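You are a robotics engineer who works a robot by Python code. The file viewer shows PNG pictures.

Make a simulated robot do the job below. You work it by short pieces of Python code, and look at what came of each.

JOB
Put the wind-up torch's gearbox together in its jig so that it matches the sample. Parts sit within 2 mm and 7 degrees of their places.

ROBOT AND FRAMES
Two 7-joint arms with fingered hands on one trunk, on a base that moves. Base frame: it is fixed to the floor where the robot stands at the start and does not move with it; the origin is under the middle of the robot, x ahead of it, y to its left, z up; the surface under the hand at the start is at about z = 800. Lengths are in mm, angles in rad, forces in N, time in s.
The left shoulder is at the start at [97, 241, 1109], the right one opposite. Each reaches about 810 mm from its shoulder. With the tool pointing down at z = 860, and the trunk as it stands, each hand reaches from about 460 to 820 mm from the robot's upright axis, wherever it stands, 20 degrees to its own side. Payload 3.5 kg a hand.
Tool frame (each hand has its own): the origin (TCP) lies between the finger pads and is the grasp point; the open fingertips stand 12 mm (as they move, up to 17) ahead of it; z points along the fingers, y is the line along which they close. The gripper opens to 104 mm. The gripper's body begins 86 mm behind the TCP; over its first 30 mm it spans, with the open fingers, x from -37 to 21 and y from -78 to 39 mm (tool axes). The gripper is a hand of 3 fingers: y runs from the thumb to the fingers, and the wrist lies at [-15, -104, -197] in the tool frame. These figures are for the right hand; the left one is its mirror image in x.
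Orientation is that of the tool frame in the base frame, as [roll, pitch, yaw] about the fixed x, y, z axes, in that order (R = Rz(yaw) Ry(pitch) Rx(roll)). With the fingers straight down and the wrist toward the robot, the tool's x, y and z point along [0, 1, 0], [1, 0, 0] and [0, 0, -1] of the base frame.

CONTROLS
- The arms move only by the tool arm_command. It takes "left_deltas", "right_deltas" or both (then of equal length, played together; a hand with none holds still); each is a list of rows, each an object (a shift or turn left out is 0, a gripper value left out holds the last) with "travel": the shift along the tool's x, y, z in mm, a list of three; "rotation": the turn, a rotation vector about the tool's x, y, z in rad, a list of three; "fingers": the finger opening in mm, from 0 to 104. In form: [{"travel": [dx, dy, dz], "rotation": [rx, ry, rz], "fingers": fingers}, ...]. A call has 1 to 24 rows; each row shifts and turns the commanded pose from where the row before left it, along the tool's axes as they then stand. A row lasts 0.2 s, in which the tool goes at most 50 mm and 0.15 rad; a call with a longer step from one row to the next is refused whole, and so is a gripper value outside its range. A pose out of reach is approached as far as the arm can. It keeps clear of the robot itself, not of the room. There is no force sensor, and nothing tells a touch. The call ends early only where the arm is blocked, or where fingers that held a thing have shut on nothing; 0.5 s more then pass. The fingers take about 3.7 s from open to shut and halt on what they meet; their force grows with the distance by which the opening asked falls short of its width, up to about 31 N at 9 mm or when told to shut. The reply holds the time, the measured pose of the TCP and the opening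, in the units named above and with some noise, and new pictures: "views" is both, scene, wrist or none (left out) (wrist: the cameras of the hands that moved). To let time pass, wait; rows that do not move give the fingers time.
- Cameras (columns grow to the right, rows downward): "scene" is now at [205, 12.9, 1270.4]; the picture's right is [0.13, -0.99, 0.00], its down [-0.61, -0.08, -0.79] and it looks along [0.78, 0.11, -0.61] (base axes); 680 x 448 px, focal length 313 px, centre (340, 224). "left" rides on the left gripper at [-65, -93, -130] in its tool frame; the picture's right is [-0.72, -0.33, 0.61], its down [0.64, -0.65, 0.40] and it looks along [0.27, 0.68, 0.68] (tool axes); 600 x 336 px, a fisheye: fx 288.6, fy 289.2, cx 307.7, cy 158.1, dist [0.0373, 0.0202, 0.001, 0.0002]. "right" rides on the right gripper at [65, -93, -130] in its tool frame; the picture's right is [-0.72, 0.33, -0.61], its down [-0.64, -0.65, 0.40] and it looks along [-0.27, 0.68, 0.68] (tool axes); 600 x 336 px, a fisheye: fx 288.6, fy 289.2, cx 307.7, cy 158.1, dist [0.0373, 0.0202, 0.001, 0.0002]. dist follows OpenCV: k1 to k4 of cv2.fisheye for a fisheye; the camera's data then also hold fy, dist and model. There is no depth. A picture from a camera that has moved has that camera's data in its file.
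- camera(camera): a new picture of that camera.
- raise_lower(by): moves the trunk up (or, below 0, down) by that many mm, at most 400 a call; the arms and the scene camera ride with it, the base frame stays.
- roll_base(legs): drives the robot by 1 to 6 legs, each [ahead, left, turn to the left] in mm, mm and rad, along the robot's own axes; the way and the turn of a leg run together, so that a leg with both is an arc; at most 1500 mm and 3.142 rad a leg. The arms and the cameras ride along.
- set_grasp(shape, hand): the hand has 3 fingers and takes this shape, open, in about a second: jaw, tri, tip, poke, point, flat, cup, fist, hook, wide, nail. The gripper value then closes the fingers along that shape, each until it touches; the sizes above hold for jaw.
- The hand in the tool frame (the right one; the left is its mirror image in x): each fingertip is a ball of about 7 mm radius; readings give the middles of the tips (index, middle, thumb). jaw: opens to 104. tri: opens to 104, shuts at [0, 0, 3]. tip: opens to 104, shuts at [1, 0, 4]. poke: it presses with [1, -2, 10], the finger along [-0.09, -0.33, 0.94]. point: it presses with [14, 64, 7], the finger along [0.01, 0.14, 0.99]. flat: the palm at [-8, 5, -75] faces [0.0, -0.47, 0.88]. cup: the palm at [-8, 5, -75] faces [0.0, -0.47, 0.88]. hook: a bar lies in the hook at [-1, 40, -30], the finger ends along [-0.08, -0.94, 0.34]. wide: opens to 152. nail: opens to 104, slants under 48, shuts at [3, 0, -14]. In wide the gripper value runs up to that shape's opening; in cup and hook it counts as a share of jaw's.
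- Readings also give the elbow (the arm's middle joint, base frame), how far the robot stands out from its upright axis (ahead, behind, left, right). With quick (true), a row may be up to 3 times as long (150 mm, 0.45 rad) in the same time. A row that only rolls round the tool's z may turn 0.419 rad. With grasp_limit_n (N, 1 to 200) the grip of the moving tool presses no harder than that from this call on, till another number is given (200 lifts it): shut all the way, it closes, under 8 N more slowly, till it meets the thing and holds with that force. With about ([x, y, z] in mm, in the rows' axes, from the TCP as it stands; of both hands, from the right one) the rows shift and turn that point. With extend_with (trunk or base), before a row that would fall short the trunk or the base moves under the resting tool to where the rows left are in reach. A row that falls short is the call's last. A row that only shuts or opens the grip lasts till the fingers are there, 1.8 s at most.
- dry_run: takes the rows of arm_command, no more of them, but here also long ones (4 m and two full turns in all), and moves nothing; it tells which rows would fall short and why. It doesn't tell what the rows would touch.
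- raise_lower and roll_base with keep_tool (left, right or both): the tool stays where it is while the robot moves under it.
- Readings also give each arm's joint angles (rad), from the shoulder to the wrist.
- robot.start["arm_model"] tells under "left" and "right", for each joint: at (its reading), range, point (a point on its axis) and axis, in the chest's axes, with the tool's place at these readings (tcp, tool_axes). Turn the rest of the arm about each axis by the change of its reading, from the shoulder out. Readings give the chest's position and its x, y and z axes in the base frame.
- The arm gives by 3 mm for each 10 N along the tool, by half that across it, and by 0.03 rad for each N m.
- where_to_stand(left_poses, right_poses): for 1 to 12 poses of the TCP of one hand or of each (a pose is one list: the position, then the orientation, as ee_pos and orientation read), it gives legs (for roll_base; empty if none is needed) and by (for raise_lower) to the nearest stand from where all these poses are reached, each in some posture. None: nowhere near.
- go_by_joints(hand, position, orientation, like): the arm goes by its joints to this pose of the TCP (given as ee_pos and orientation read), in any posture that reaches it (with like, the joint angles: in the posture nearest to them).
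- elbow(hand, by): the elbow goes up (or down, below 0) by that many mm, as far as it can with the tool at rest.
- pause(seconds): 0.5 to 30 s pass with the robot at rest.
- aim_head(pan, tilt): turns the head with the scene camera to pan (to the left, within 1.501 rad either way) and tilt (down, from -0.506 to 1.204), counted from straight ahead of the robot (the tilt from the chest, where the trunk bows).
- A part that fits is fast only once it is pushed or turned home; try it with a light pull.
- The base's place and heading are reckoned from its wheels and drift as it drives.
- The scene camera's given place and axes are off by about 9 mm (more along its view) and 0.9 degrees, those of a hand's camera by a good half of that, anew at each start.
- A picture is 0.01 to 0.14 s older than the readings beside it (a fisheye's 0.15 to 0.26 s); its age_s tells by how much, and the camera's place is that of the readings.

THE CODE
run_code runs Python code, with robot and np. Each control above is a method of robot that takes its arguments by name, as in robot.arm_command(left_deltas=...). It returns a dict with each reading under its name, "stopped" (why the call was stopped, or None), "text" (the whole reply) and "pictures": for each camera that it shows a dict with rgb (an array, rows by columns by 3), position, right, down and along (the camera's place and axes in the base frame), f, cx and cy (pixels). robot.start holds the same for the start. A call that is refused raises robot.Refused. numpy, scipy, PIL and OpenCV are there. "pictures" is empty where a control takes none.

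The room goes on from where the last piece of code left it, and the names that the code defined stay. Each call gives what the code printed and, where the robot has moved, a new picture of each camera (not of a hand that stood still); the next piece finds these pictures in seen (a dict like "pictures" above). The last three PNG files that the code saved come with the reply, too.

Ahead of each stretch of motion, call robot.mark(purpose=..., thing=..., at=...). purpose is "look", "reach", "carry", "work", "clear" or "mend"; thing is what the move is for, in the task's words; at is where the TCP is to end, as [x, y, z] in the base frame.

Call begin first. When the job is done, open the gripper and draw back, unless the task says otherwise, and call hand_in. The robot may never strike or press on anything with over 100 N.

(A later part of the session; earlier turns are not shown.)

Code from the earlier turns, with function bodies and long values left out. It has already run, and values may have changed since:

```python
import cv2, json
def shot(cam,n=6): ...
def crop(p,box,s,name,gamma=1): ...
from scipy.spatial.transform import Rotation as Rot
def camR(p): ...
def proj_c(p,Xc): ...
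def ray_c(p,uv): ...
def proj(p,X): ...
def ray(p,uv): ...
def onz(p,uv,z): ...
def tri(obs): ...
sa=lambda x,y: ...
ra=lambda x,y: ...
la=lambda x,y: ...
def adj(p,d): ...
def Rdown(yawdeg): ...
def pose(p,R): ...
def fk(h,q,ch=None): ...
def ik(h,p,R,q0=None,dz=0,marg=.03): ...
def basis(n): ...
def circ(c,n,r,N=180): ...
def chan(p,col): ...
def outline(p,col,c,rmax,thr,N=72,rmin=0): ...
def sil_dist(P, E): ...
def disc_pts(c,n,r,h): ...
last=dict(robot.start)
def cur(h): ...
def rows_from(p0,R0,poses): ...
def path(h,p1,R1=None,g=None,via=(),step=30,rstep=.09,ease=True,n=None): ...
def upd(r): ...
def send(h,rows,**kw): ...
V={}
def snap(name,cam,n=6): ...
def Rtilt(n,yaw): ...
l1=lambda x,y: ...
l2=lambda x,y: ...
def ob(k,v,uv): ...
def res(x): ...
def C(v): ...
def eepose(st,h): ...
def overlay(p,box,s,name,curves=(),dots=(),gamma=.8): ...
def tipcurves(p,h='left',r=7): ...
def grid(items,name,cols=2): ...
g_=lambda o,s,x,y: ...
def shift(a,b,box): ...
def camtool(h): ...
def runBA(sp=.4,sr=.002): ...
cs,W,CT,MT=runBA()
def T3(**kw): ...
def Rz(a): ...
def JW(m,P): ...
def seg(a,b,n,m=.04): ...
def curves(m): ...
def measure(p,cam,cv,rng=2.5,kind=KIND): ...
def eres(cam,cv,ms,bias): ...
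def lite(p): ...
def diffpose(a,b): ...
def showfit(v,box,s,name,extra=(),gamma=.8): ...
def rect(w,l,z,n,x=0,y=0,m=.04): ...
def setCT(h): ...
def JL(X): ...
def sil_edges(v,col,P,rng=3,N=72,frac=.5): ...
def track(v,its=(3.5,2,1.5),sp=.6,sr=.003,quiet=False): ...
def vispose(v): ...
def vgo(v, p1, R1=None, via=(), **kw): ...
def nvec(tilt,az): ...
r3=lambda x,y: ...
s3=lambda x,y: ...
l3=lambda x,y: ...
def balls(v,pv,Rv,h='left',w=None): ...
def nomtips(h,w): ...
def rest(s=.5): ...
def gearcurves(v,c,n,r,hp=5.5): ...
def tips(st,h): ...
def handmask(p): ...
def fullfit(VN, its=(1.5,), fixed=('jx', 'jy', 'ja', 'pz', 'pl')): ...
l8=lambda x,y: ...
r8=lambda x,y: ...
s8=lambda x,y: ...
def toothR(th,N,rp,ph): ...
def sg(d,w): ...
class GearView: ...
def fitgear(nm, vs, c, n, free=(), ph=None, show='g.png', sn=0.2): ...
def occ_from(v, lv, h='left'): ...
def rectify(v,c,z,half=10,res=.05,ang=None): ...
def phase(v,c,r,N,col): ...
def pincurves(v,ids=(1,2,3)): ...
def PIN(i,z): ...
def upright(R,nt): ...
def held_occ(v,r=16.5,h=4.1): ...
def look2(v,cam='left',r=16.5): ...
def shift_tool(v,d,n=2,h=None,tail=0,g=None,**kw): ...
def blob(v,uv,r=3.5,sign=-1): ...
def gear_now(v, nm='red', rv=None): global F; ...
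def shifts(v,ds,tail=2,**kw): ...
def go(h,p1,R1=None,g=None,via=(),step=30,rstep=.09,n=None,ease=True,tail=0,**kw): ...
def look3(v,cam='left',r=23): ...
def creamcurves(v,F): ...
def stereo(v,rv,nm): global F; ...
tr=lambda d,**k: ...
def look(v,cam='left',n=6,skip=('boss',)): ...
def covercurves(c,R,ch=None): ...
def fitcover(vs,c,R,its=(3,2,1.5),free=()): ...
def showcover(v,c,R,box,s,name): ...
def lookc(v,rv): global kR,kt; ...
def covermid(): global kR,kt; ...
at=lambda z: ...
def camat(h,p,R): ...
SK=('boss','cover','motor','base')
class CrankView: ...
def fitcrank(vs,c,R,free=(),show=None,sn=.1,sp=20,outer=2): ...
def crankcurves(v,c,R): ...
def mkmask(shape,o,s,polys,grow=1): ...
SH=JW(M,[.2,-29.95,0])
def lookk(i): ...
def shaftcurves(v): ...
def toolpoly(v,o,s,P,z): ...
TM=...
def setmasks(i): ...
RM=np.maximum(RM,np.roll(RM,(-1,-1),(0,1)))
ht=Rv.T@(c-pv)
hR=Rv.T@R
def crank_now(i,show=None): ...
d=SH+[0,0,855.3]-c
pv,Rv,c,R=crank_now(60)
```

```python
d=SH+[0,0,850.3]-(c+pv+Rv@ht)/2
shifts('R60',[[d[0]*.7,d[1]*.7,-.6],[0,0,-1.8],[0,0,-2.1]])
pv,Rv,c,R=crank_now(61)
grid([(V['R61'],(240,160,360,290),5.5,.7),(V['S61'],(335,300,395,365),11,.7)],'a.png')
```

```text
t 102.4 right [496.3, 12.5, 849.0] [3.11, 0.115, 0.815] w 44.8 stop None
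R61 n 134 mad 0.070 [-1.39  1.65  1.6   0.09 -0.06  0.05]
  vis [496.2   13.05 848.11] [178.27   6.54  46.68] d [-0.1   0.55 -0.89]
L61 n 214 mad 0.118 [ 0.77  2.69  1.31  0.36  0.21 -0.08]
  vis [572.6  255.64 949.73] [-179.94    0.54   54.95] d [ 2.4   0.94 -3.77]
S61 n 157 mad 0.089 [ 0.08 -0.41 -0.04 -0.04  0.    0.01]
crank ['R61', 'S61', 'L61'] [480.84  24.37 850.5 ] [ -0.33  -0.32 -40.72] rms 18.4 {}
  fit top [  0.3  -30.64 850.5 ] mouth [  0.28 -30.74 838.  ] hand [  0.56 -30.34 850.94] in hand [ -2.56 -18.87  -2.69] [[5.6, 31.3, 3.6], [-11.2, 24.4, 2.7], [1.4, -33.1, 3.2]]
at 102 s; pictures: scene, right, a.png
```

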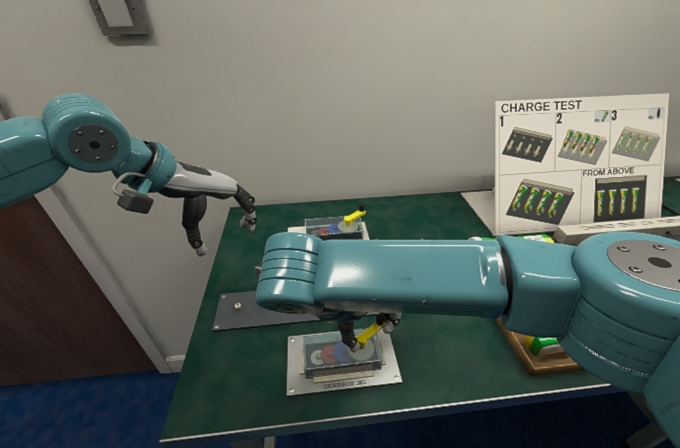

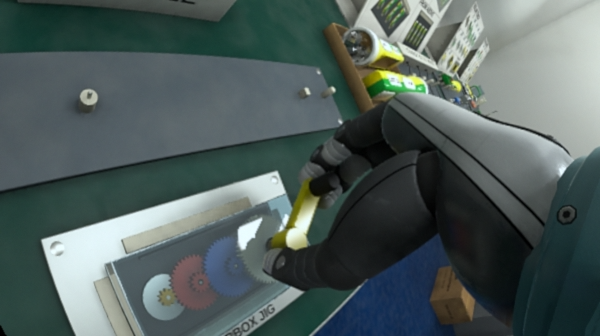

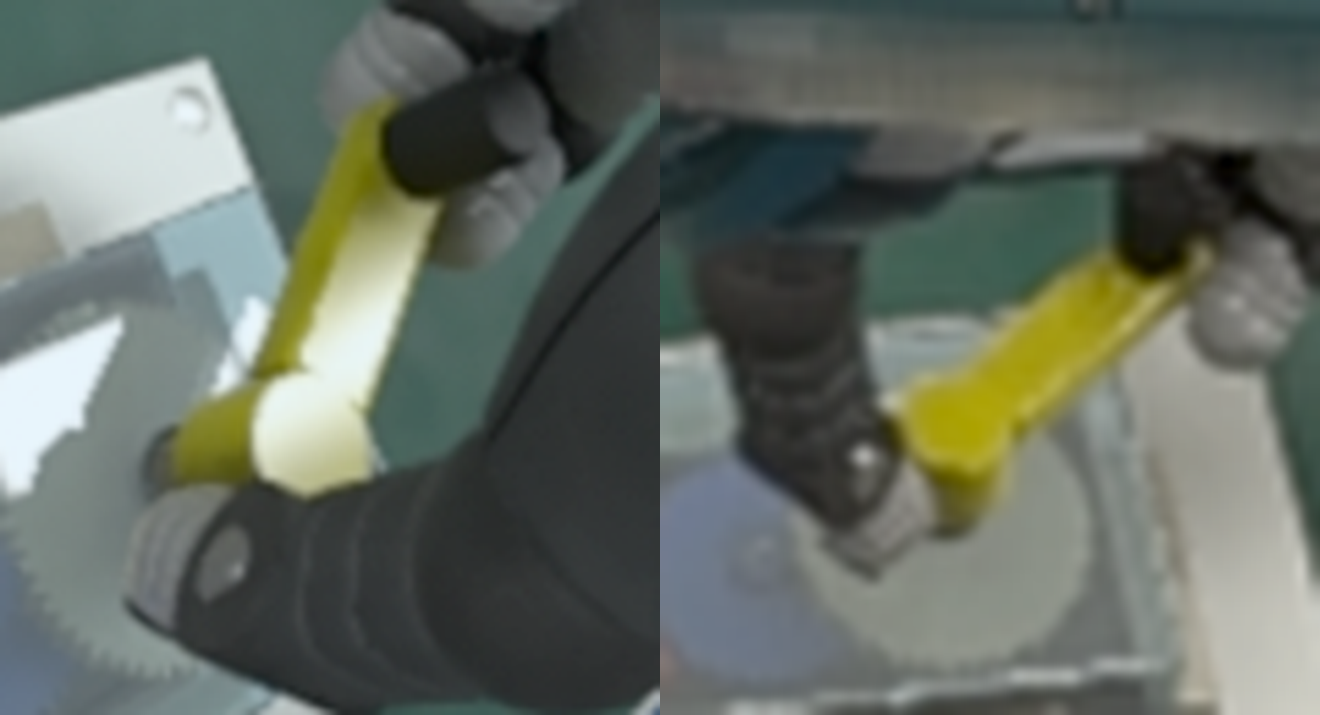

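```python
robot.mark(purpose='work',thing='crank',at=[float(v) for v in pv+[0,.3,-6]])
d=SH+[0,0,844.2]-(c+pv+Rv@ht)/2
shifts('R61',[[d[0]*.4,d[1]*.4,d[2]/4]]+[[0,0,d[2]/4]]*3,grasp_limit_n=13)
pv,Rv,c,R=crank_now(62)
grid([(V['R62'],(240,160,360,290),5.5,.7),(V['S62'],(335,300,395,365),11,.7),(V['L62'],(500,0,590,80),7,.7)],'a.png')
```

```text
t 103.7 right [496.6, 12.4, 846.1] [3.119, 0.111, 0.814] w 41.5 stop None
R62 n 129 mad 0.072 [-1.2   0.75  1.45  0.01  0.01  0.19]
  vis [496.81  14.39 845.  ] [178.57   6.29  46.64] d [ 0.21  1.99 -1.1 ]
L62 n 214 mad 0.112 [ 0.67  2.63  1.37  0.37  0.22 -0.08]
  vis [572.35 255.7  949.79] [-179.96    0.54   54.94] d [ 2.55  1.   -3.71]
S62 n 160 mad 0.085 [ 0.16 -0.35 -0.1  -0.03  0.    0.02]
crank ['R62', 'S62', 'L62'] [479.64  22.82 847.51] [  6.22   0.02 -36.71] rms 15.7 {}
  fit top [ -1.25 -31.85 847.51] mouth [ -0.2  -30.99 835.08] hand [  1.5  -29.21 847.92] in hand [ -5.9  -18.22  -2.33] [[5.9, 30.0, 3.9], [-11.4, 19.9, 3.1], [0.0, -31.8, 3.2]]
at 104 s; pictures: scene, right, a.png
```

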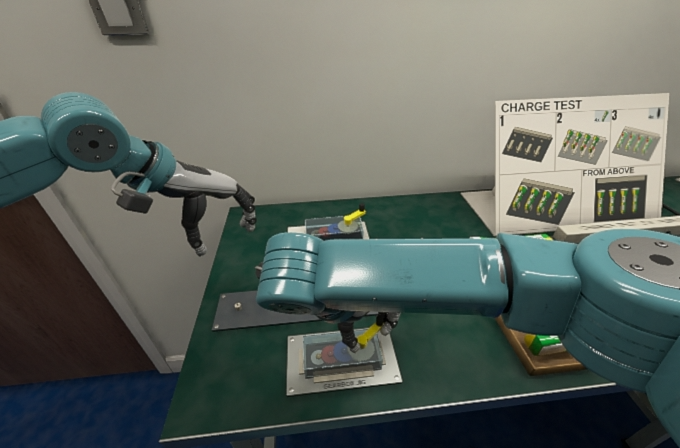

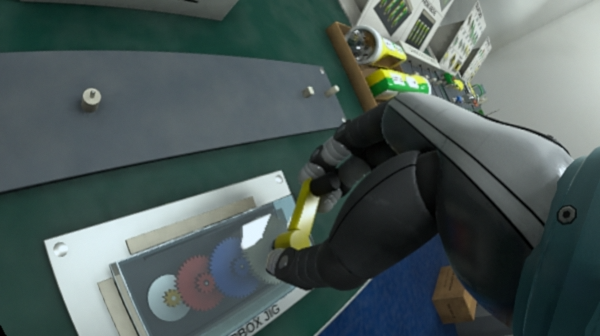

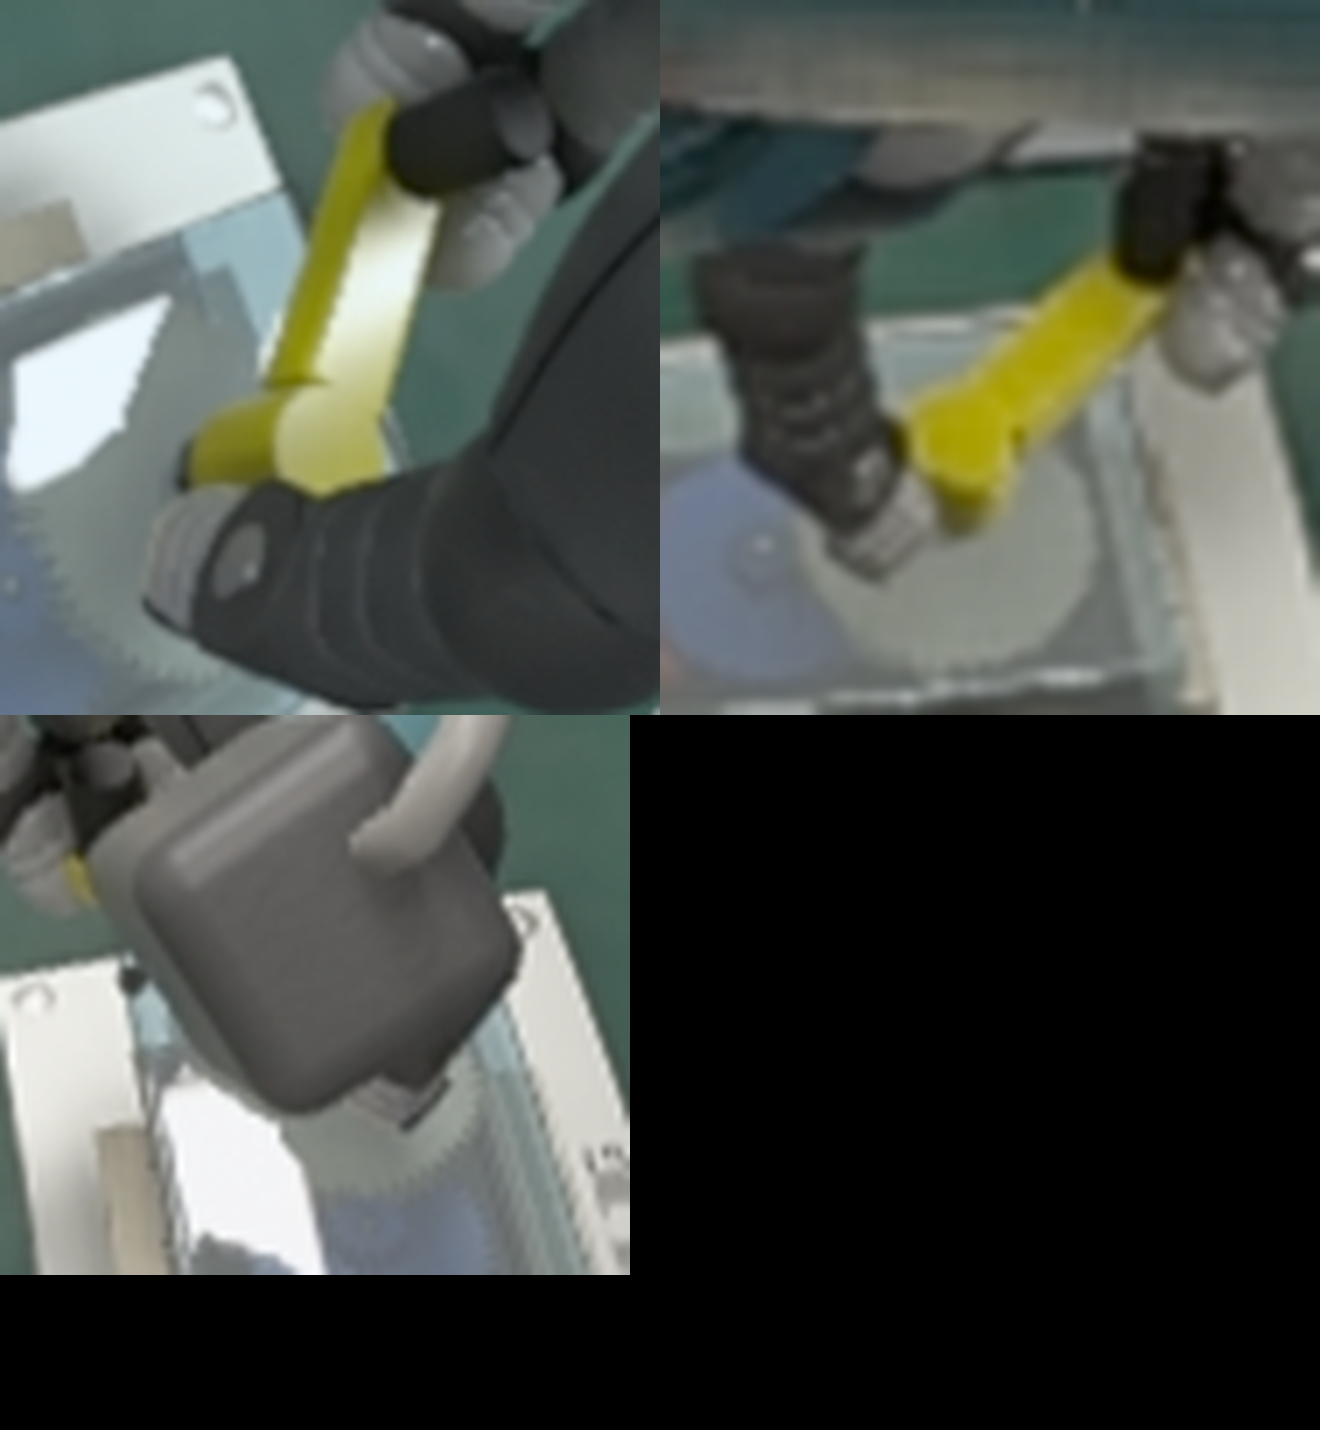

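```python
robot.mark(purpose='mend',thing='crank',at=[float(v) for v in pv+[0,0,1]])
tr=lambda d,**k:{'travel':[float(a) for a in Rv.T@np.array(d,float)],**k}
send('right',[tr([0,0,2]),tr([0,0,1.2],fingers=62),{'fingers':62},{'travel':[0,0,0]}])
def lookk(i):
    v='R%d'%i;snap(v,'right');V[v]['skip']=list(SK)
    track(v,sp=3,its=(8,6,4,3,2,1.5));pv,Rv=vispose(v);print('  vis',pv,np.degrees(Rot.from_matrix(Rv).as_euler('xyz')),'d',pv-last['right_ee_pos'])
    look('L%d'%i,skip=SK);look('S%d'%i,'scene',skip=SK);return pv,Rv
pv,Rv=lookk(63);setmasks(63);V['R63']['mask']=RM
c,R=fitcrank(['R63','S63'],SH+[0,0,847],Rz(np.radians(-38)),outer=3);print(JL(c))
overlay(V['R63'],(240,150,370,300),7,'b.png',crankcurves('R63',c,R),gamma=.7);overlay(V['S63'],(335,300,395,360),16,'c.png',crankcurves('S63',c,R),gamma=.7)
```

```text
t 105.0 right [496.2, 12.5, 845.9] [3.115, 0.115, 0.816] w 62.4 stop None
R63 n 135 mad 0.070 [-0.47 -1.26  0.35 -0.04 -0.01  0.19]
  vis [496.59  13.44 845.37] [178.39   6.5   46.61] d [ 0.39  0.94 -0.53]
L63 n 214 mad 0.124 [ 0.77  2.38  1.21  0.33  0.19 -0.06]
  vis [572.53 255.4  950.05] [-179.93    0.49   54.96] d [ 2.33  0.8  -3.65]
S63 n 167 mad 0.083 [ 0.06 -0.41 -0.11 -0.03  0.01  0.01]
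crank ['R63', 'S63'] [481.43  22.7  846.7 ] [ -0.08   7.28 -38.9 ] rms 8.2 {}
[  0.46 -32.4  846.7 ]
at 105 s; pictures: scene, right, b.png, c.png
```

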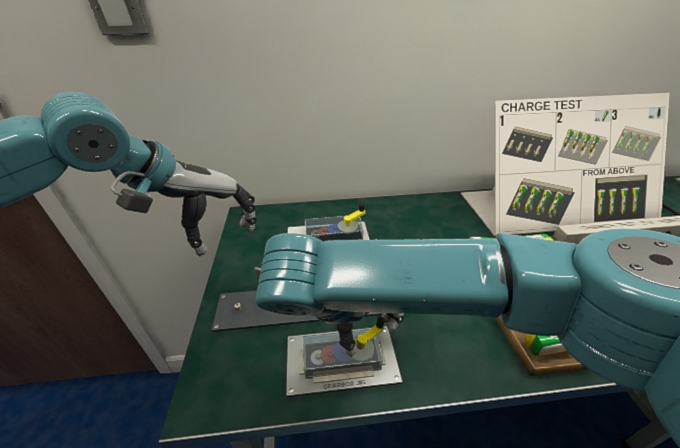

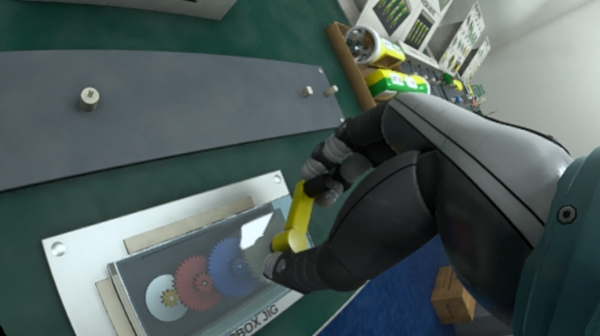

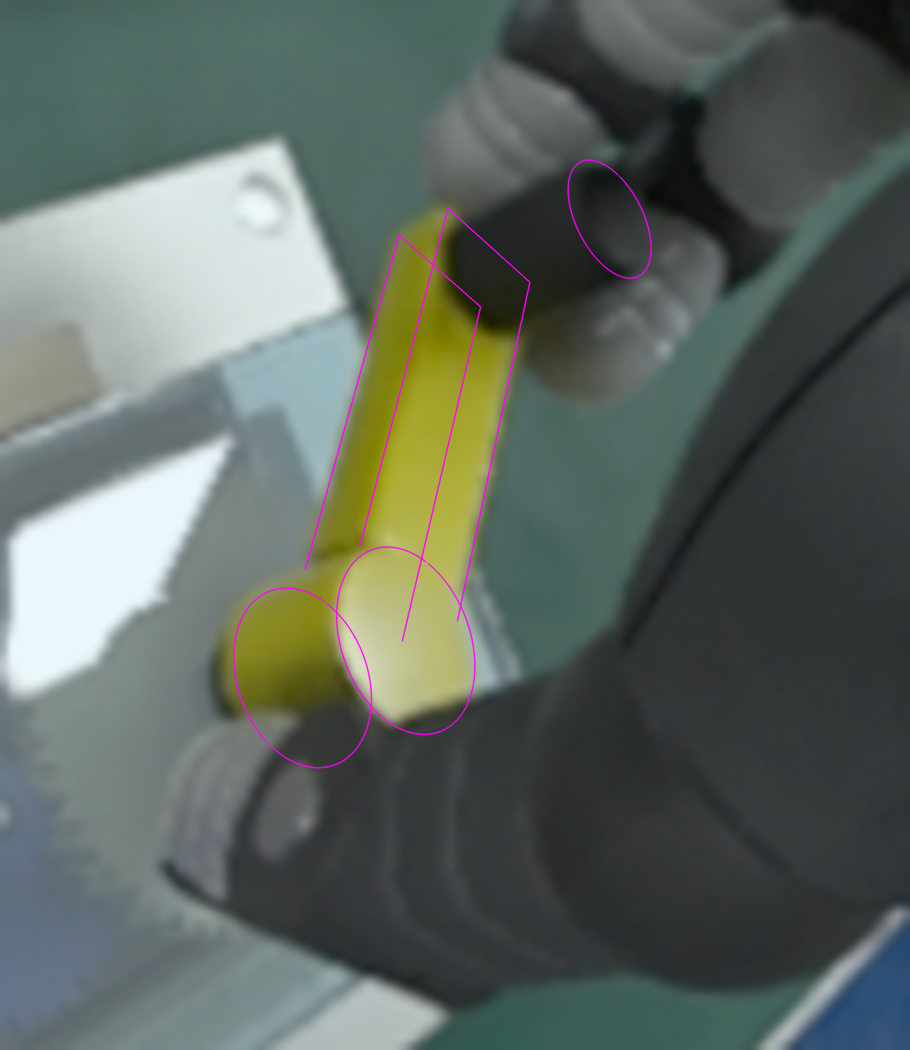

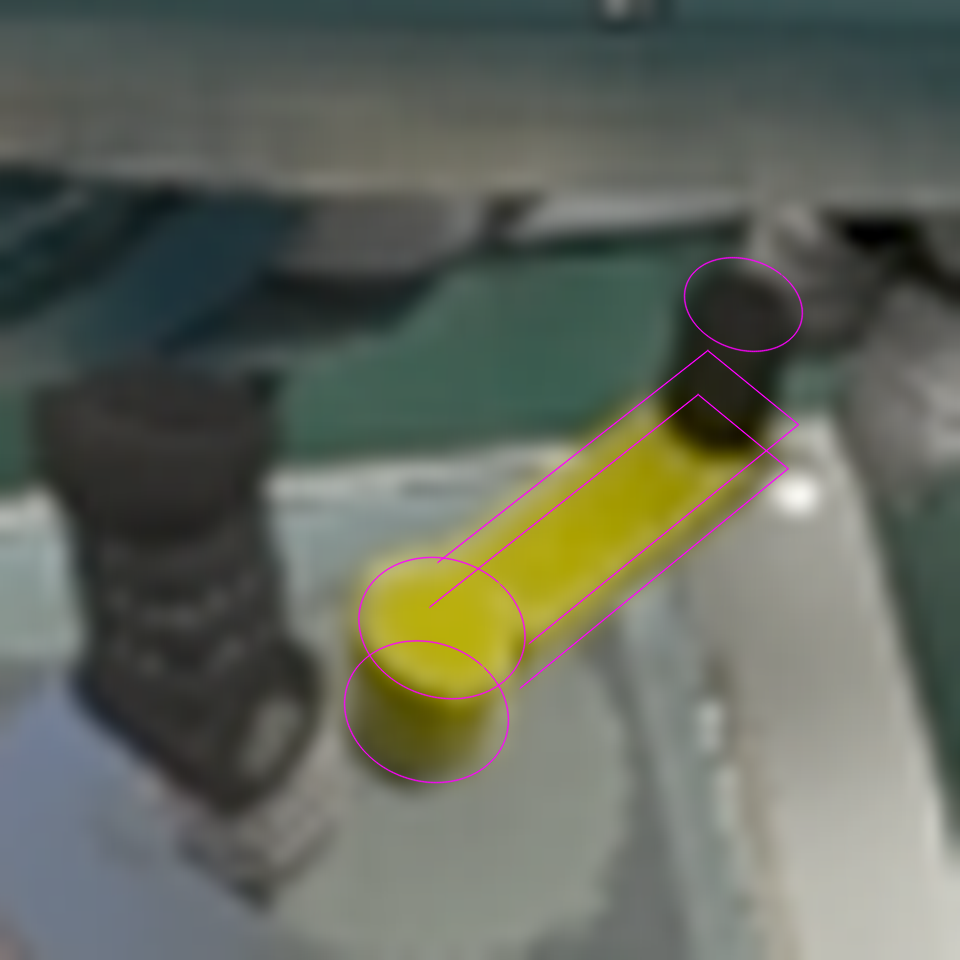

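```python
print(last['right_fingertips'])
th=np.array([0.3,-39.,2.8]);dk=np.array([np.cos(np.radians(-39.5)),np.sin(np.radians(-39.5)),0])
pp=SH-dk*2+[0,0,857.5]-Rv@th
robot.mark(purpose='work',thing='crank',at=[float(v) for v in pp-[0,0,5]])
vgo('R63',pp,None,via=[pv+[0,0,20],pv+(pp-pv)*.4+[0,0,17]],n=6,tail=2,grasp_limit_n=200)
pv,Rv=lookk(64);print(JL(pv+Rv@th),JL(SH-dk*2),last['right_fingertips'])
overlay(V['R64'],(210,170,340,320),7,'b.png',crankcurves('R64',c,R)+balls('R64',pv,Rv,'right'),gamma=.7);overlay(V['S64'],(335,300,395,360),16,'c.png',crankcurves('S64',c,R)+balls('S64',pv,Rv,'right'),gamma=.7)
```

```text
[[5.1, 38.4, 3.9], [-11.2, 35.9, 4.6], [-1.5, -40.9, 3.0]]
t 106.8 right [506.4, -1.5, 862.1] [3.113, 0.116, 0.816] w 63.5 stop None
R64 n 129 mad 0.064 [-2.04  1.04  0.81  0.06  0.    0.11]
  vis [506.88  -0.1  860.76] [178.27   6.54  46.68] d [ 0.48  1.4  -1.34]
L64 n 218 mad 0.124 [ 0.95  2.4   1.14  0.34  0.16 -0.05]
  vis [572.4  255.57 949.92] [-179.95    0.48   54.96] d [ 2.2   0.87 -3.58]
S64 n 153 mad 0.100 [-0.07 -0.25 -0.28 -0.01  0.02  0.02]
[ -1.48 -28.02 856.77] [ -0.98 -28.34   0.  ] [[5.1, 38.4, 3.9], [-10.5, 38.0, 4.3], [0.1, -40.0, 3.3]]
at 107 s; pictures: scene, right, b.png, c.png
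```

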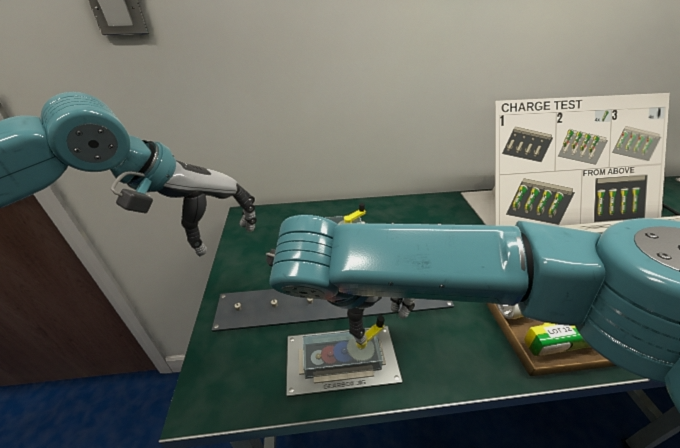

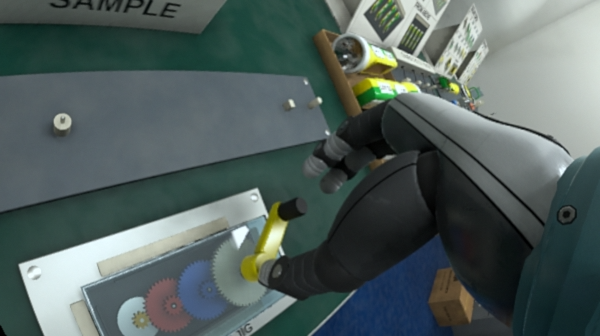

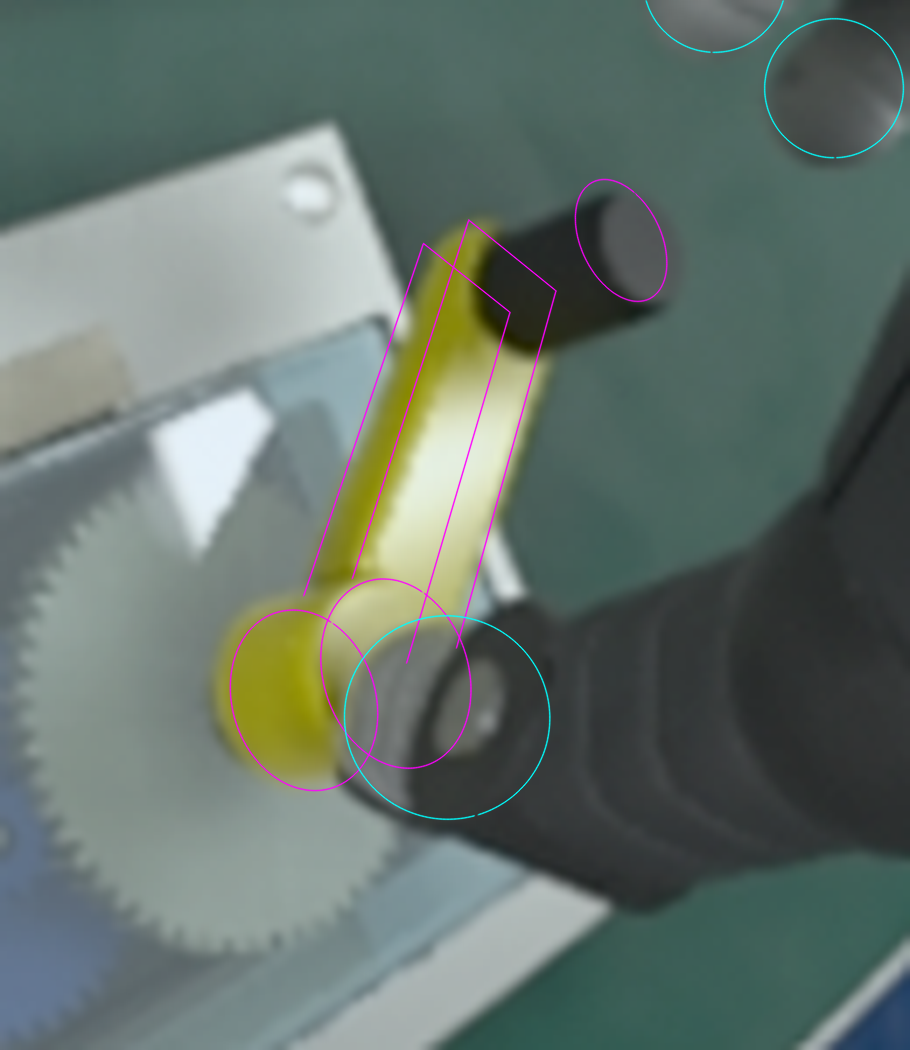

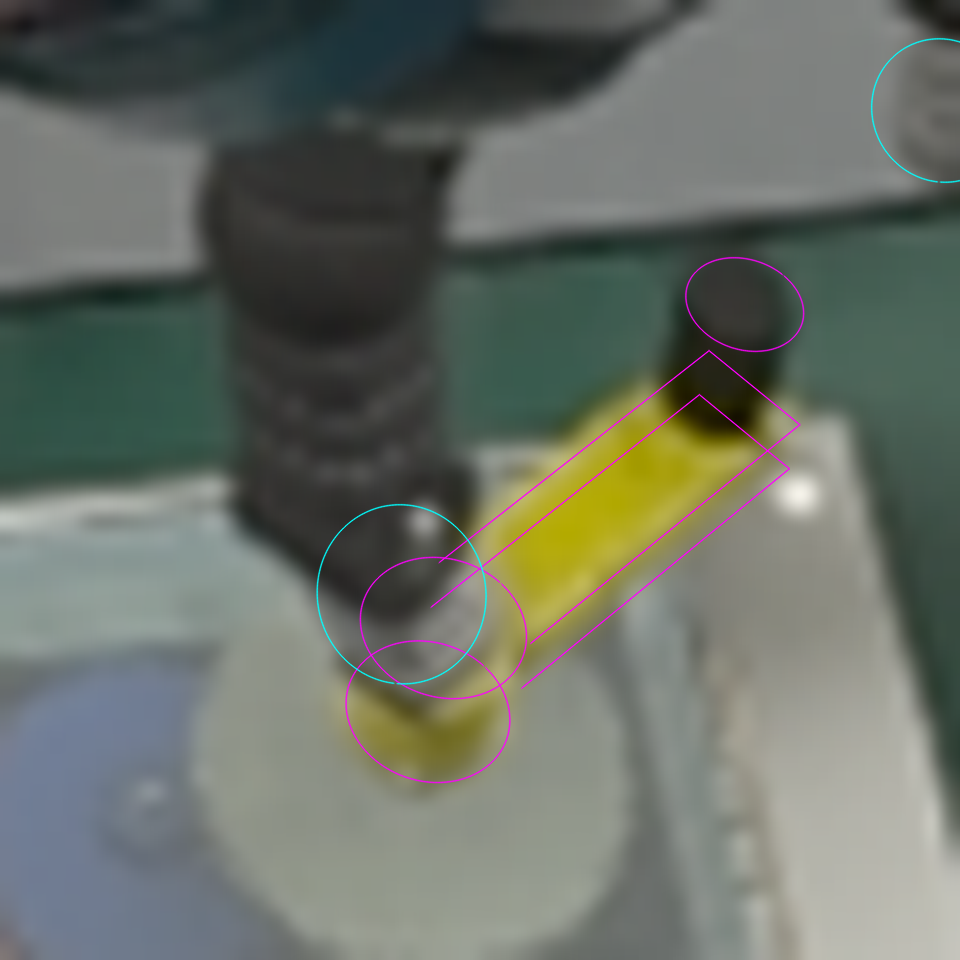

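```python
shifts('R64',[[.3,-.3,-1.7]]+[[0,0,-1.7]]*4)
def crank_free(i,c0,R0):
    pv,Rv=lookk(i);T=pv+np.array(last['right_fingertips'])@Rv.T;v='S%d'%i
    P=np.concatenate([proj(cs[v],circ(X,X-cs[v]['position'],r,24)) for X,r in((T[2],9.5),(T[2]+Rv@[0,-14,-30],11))])
    V[v]['mask']=mkmask((448,680),(0,0),1,[cv2.convexHull((P+.5).astype(np.float32))[:,0]],0)
    V['R%d'%i]['mask']=mkmask((336,600),(210,170),7,[[(325,700),(370,630),(440,610),(500,590),(570,610),(760,540),(820,480),(910,250),(910,1050),(325,1050)]])
    c,R=fitcrank(['R%d'%i,v],c0,R0,outer=3);print('  top',JL(c),'thumb',JL(T[2]),last['right_fingertips'])
    overlay(V['R%d'%i],(210,170,340,320),7,'b.png',crankcurves('R%d'%i,c,R),gamma=.7);overlay(V[v],(335,300,395,360),16,'c.png',crankcurves(v,c,R),gamma=.7)
    return pv,Rv,c,R
pv,Rv,c,R=crank_free(65,SH+[0,0,846],Rz(np.radians(-39)))
```

```text
t 108.6 right [506.6, 0.3, 859.6] [3.122, 0.111, 0.817] w 64.4 stop None
R65 n 126 mad 0.061 [-3.07  1.02  1.14  0.14  0.07  0.2 ]
  vis [506.19   0.42 856.36] [178.73   6.31  46.75] d [-0.41  0.12 -3.24]
L65 n 219 mad 0.113 [ 0.31  0.69  1.99  0.25  0.17 -0.25]
  vis [571.82 255.55 950.06] [-180.      0.42   54.95] d [ 2.52  0.55 -3.84]
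S65 n 157 mad 0.090 [ 0.05 -0.19 -0.14 -0.01  0.02  0.03]
crank ['R65', 'S65'] [479.69  23.85 845.58] [  5.04   1.42 -38.25] rms 8.9 {}
  top [ -0.95 -30.87 845.58] thumb [ -3.11 -27.05 853.06] [[5.1, 38.4, 3.9], [-10.5, 38.0, 4.3], [-0.5, -39.8, 2.5]]
at 109 s; pictures: scene, right, b.png, c.png
```

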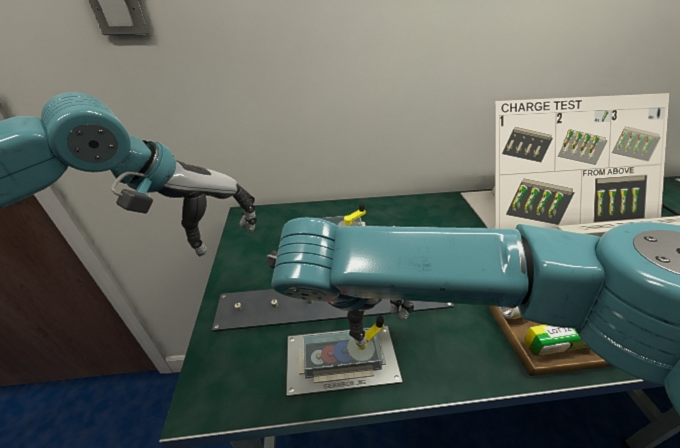

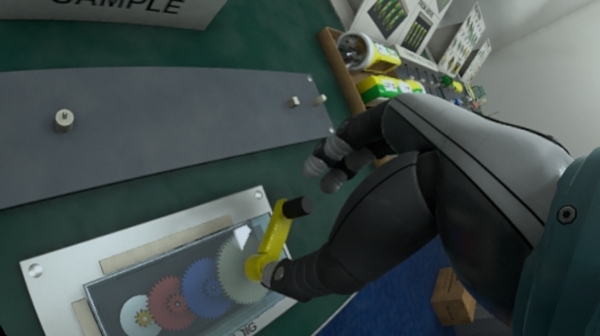

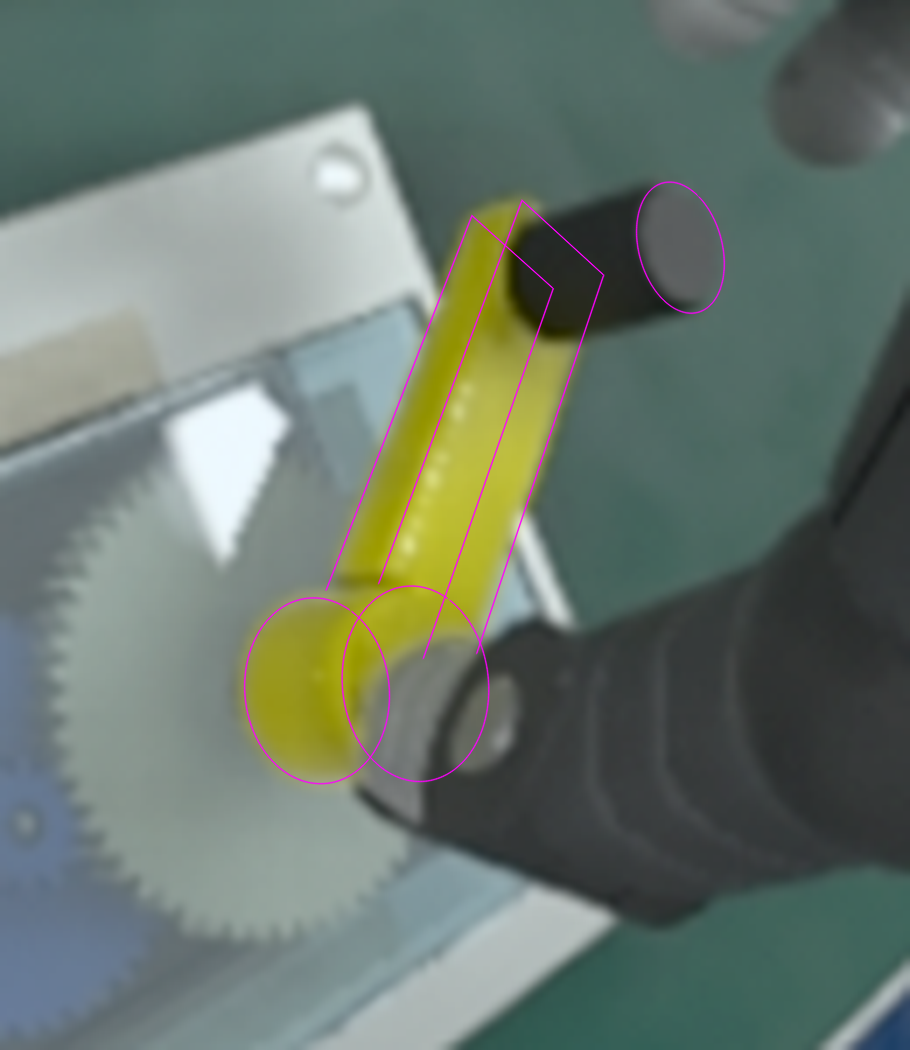

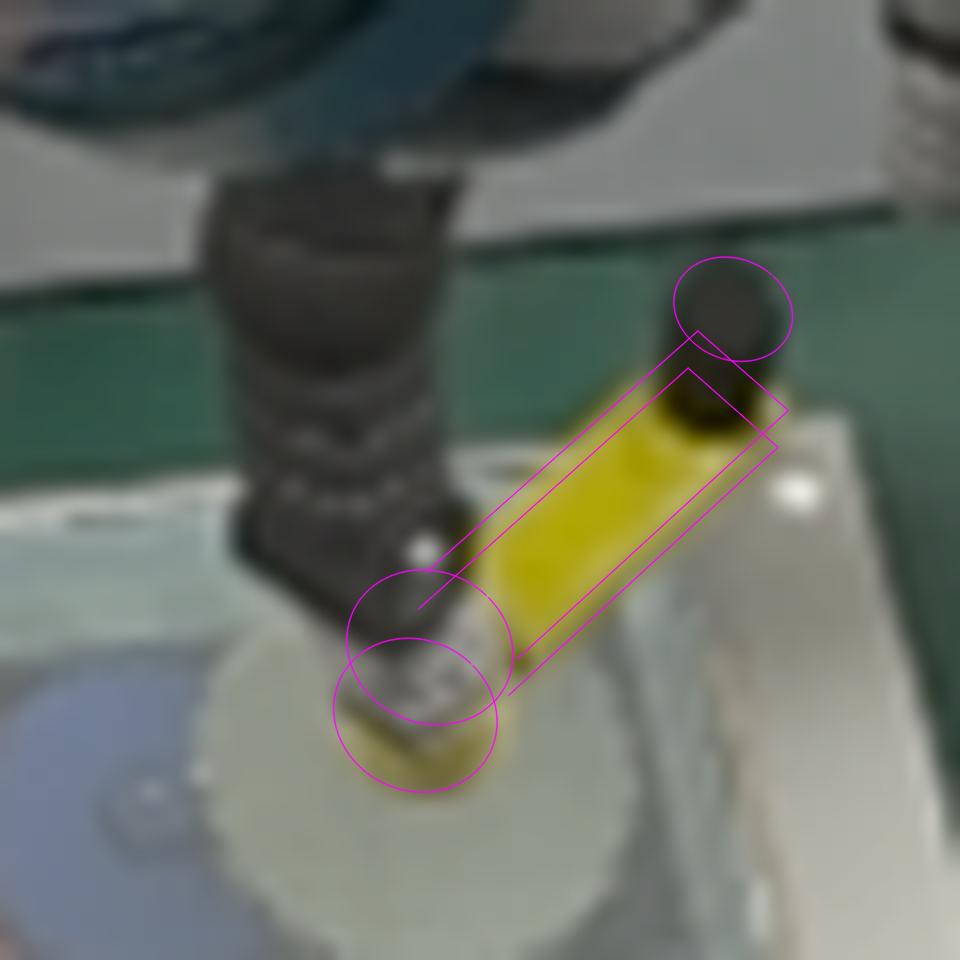

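```python
import inspect
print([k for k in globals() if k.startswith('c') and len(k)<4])
print(c,R)
pv,Rv,c,R=crank_free(66,c,R)
from PIL import Image
Image.fromarray(V['R66']['rgb']).resize((1200,672)).save('a.png')
```

```text
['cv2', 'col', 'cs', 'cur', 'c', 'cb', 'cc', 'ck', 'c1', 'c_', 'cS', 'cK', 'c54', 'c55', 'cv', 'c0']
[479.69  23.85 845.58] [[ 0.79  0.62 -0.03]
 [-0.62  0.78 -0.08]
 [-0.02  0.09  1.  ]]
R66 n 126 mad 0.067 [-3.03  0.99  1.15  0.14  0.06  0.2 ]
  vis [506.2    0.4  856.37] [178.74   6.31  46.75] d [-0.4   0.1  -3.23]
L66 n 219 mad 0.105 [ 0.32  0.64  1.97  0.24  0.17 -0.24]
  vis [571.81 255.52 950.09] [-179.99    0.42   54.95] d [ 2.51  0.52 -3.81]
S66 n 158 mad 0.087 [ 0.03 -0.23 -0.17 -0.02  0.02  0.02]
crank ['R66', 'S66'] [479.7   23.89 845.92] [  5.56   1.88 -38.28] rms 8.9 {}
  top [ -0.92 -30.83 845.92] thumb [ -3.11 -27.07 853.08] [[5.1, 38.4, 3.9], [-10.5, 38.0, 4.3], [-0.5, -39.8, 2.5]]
at 109 s; pictures: b.png, c.png, a.png
```

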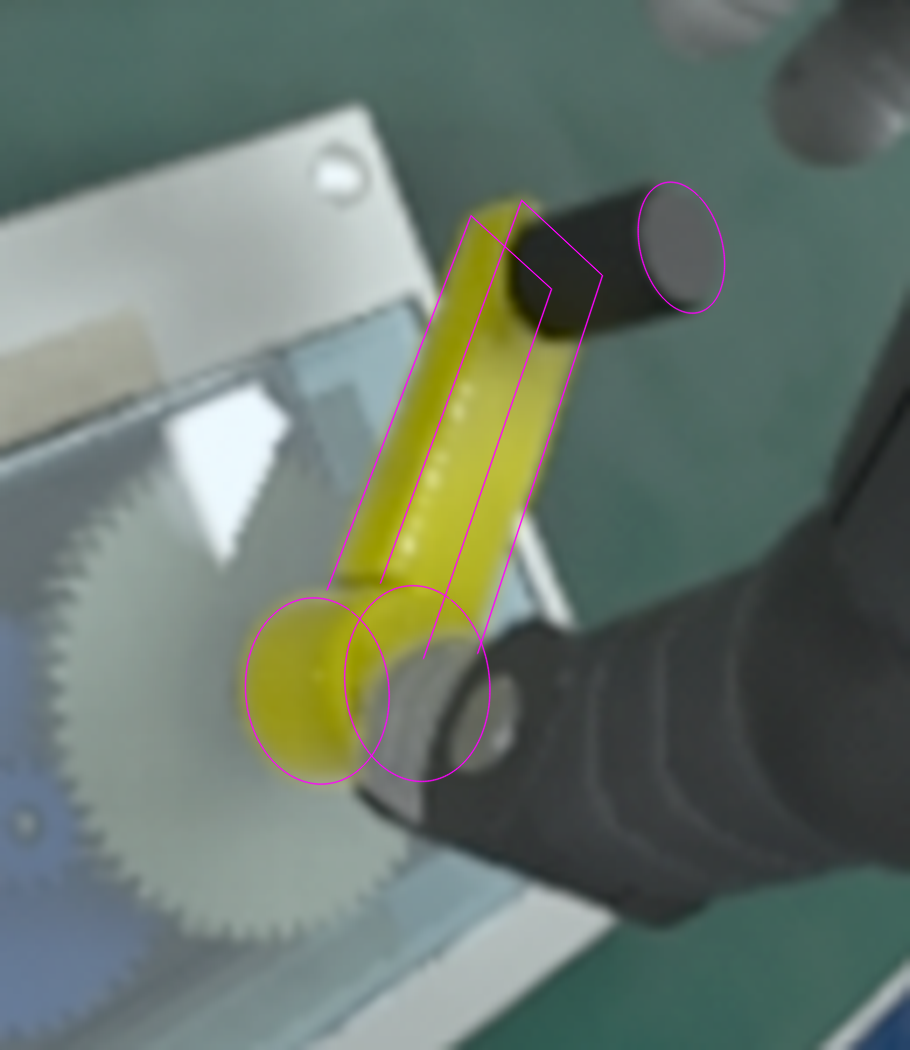

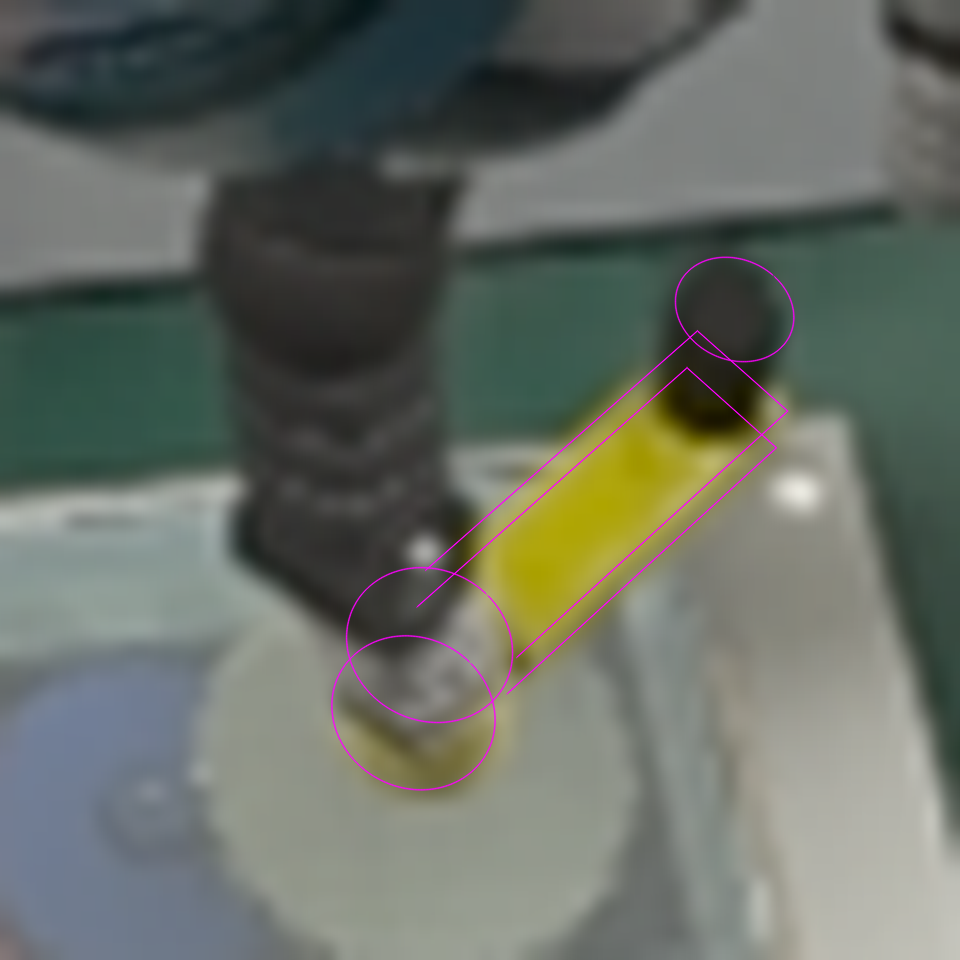

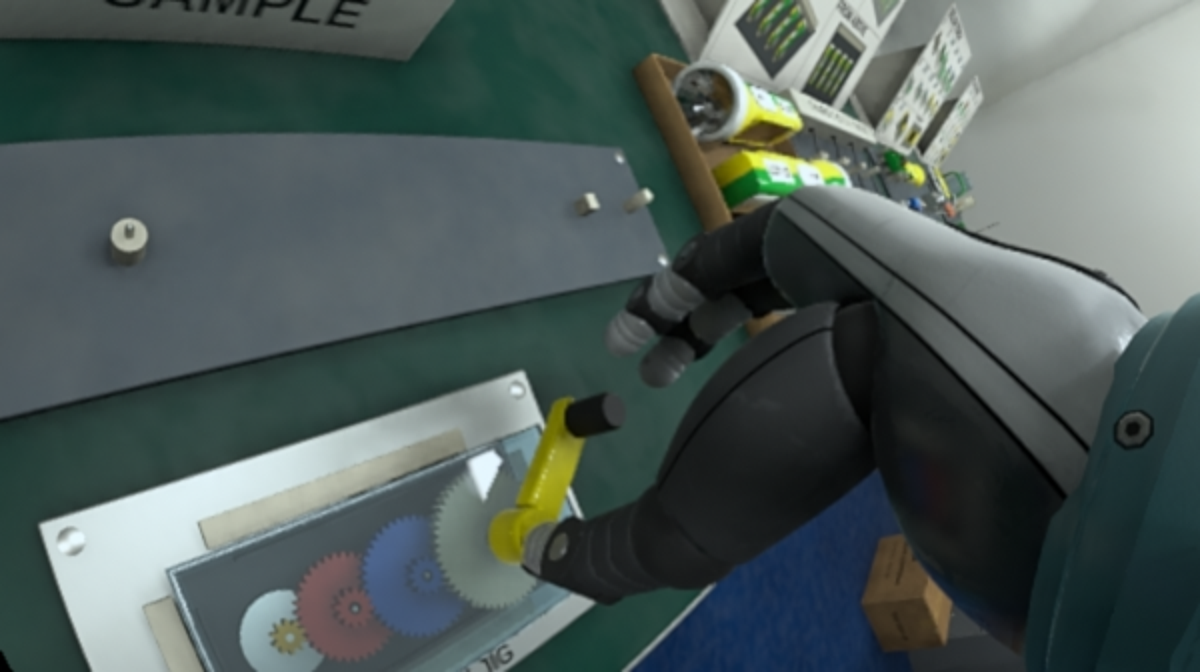

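```python
robot.mark(purpose="work",thing="crank",at=[509.3,-2.4,860])
shifts('R66',[[0,0,3],[0,0,3],[1.5,-1.3,1.5],[1.8,-1.6,0.5]],tail=3)
pv,Rv,c,R=crank_free(67,c,R)
```

```text
t 110.0 right [506.8, -1.9, 861.8] [3.114, 0.114, 0.818] w 63.6 stop None
R67 n 126 mad 0.059 [-1.89  0.63  1.51  0.03 -0.14  0.13]
  vis [507.75  -1.94 860.22] [178.39   6.52  46.77] d [ 0.95 -0.04 -1.58]
L67 n 216 mad 0.121 [ 0.09  0.78  2.01  0.26  0.22 -0.27]
  vis [572.27 255.73 950.16] [-179.98    0.48   54.95] d [ 2.57  0.53 -3.74]
S67 n 152 mad 0.094 [-0.03 -0.1  -0.38  0.01  0.02 -0.  ]
crank ['R67', 'S67'] [483.38  22.45 846.34] [  2.94   9.23 -37.56] rms 8.2 {}
  top [  2.29 -33.12 846.34] thumb [ -0.81 -29.84 856.08] [[5.1, 38.4, 3.9], [-10.5, 38.0, 4.3], [0.7, -39.0, 3.0]]
at 110 s; pictures: scene, right, b.png, c.png
```

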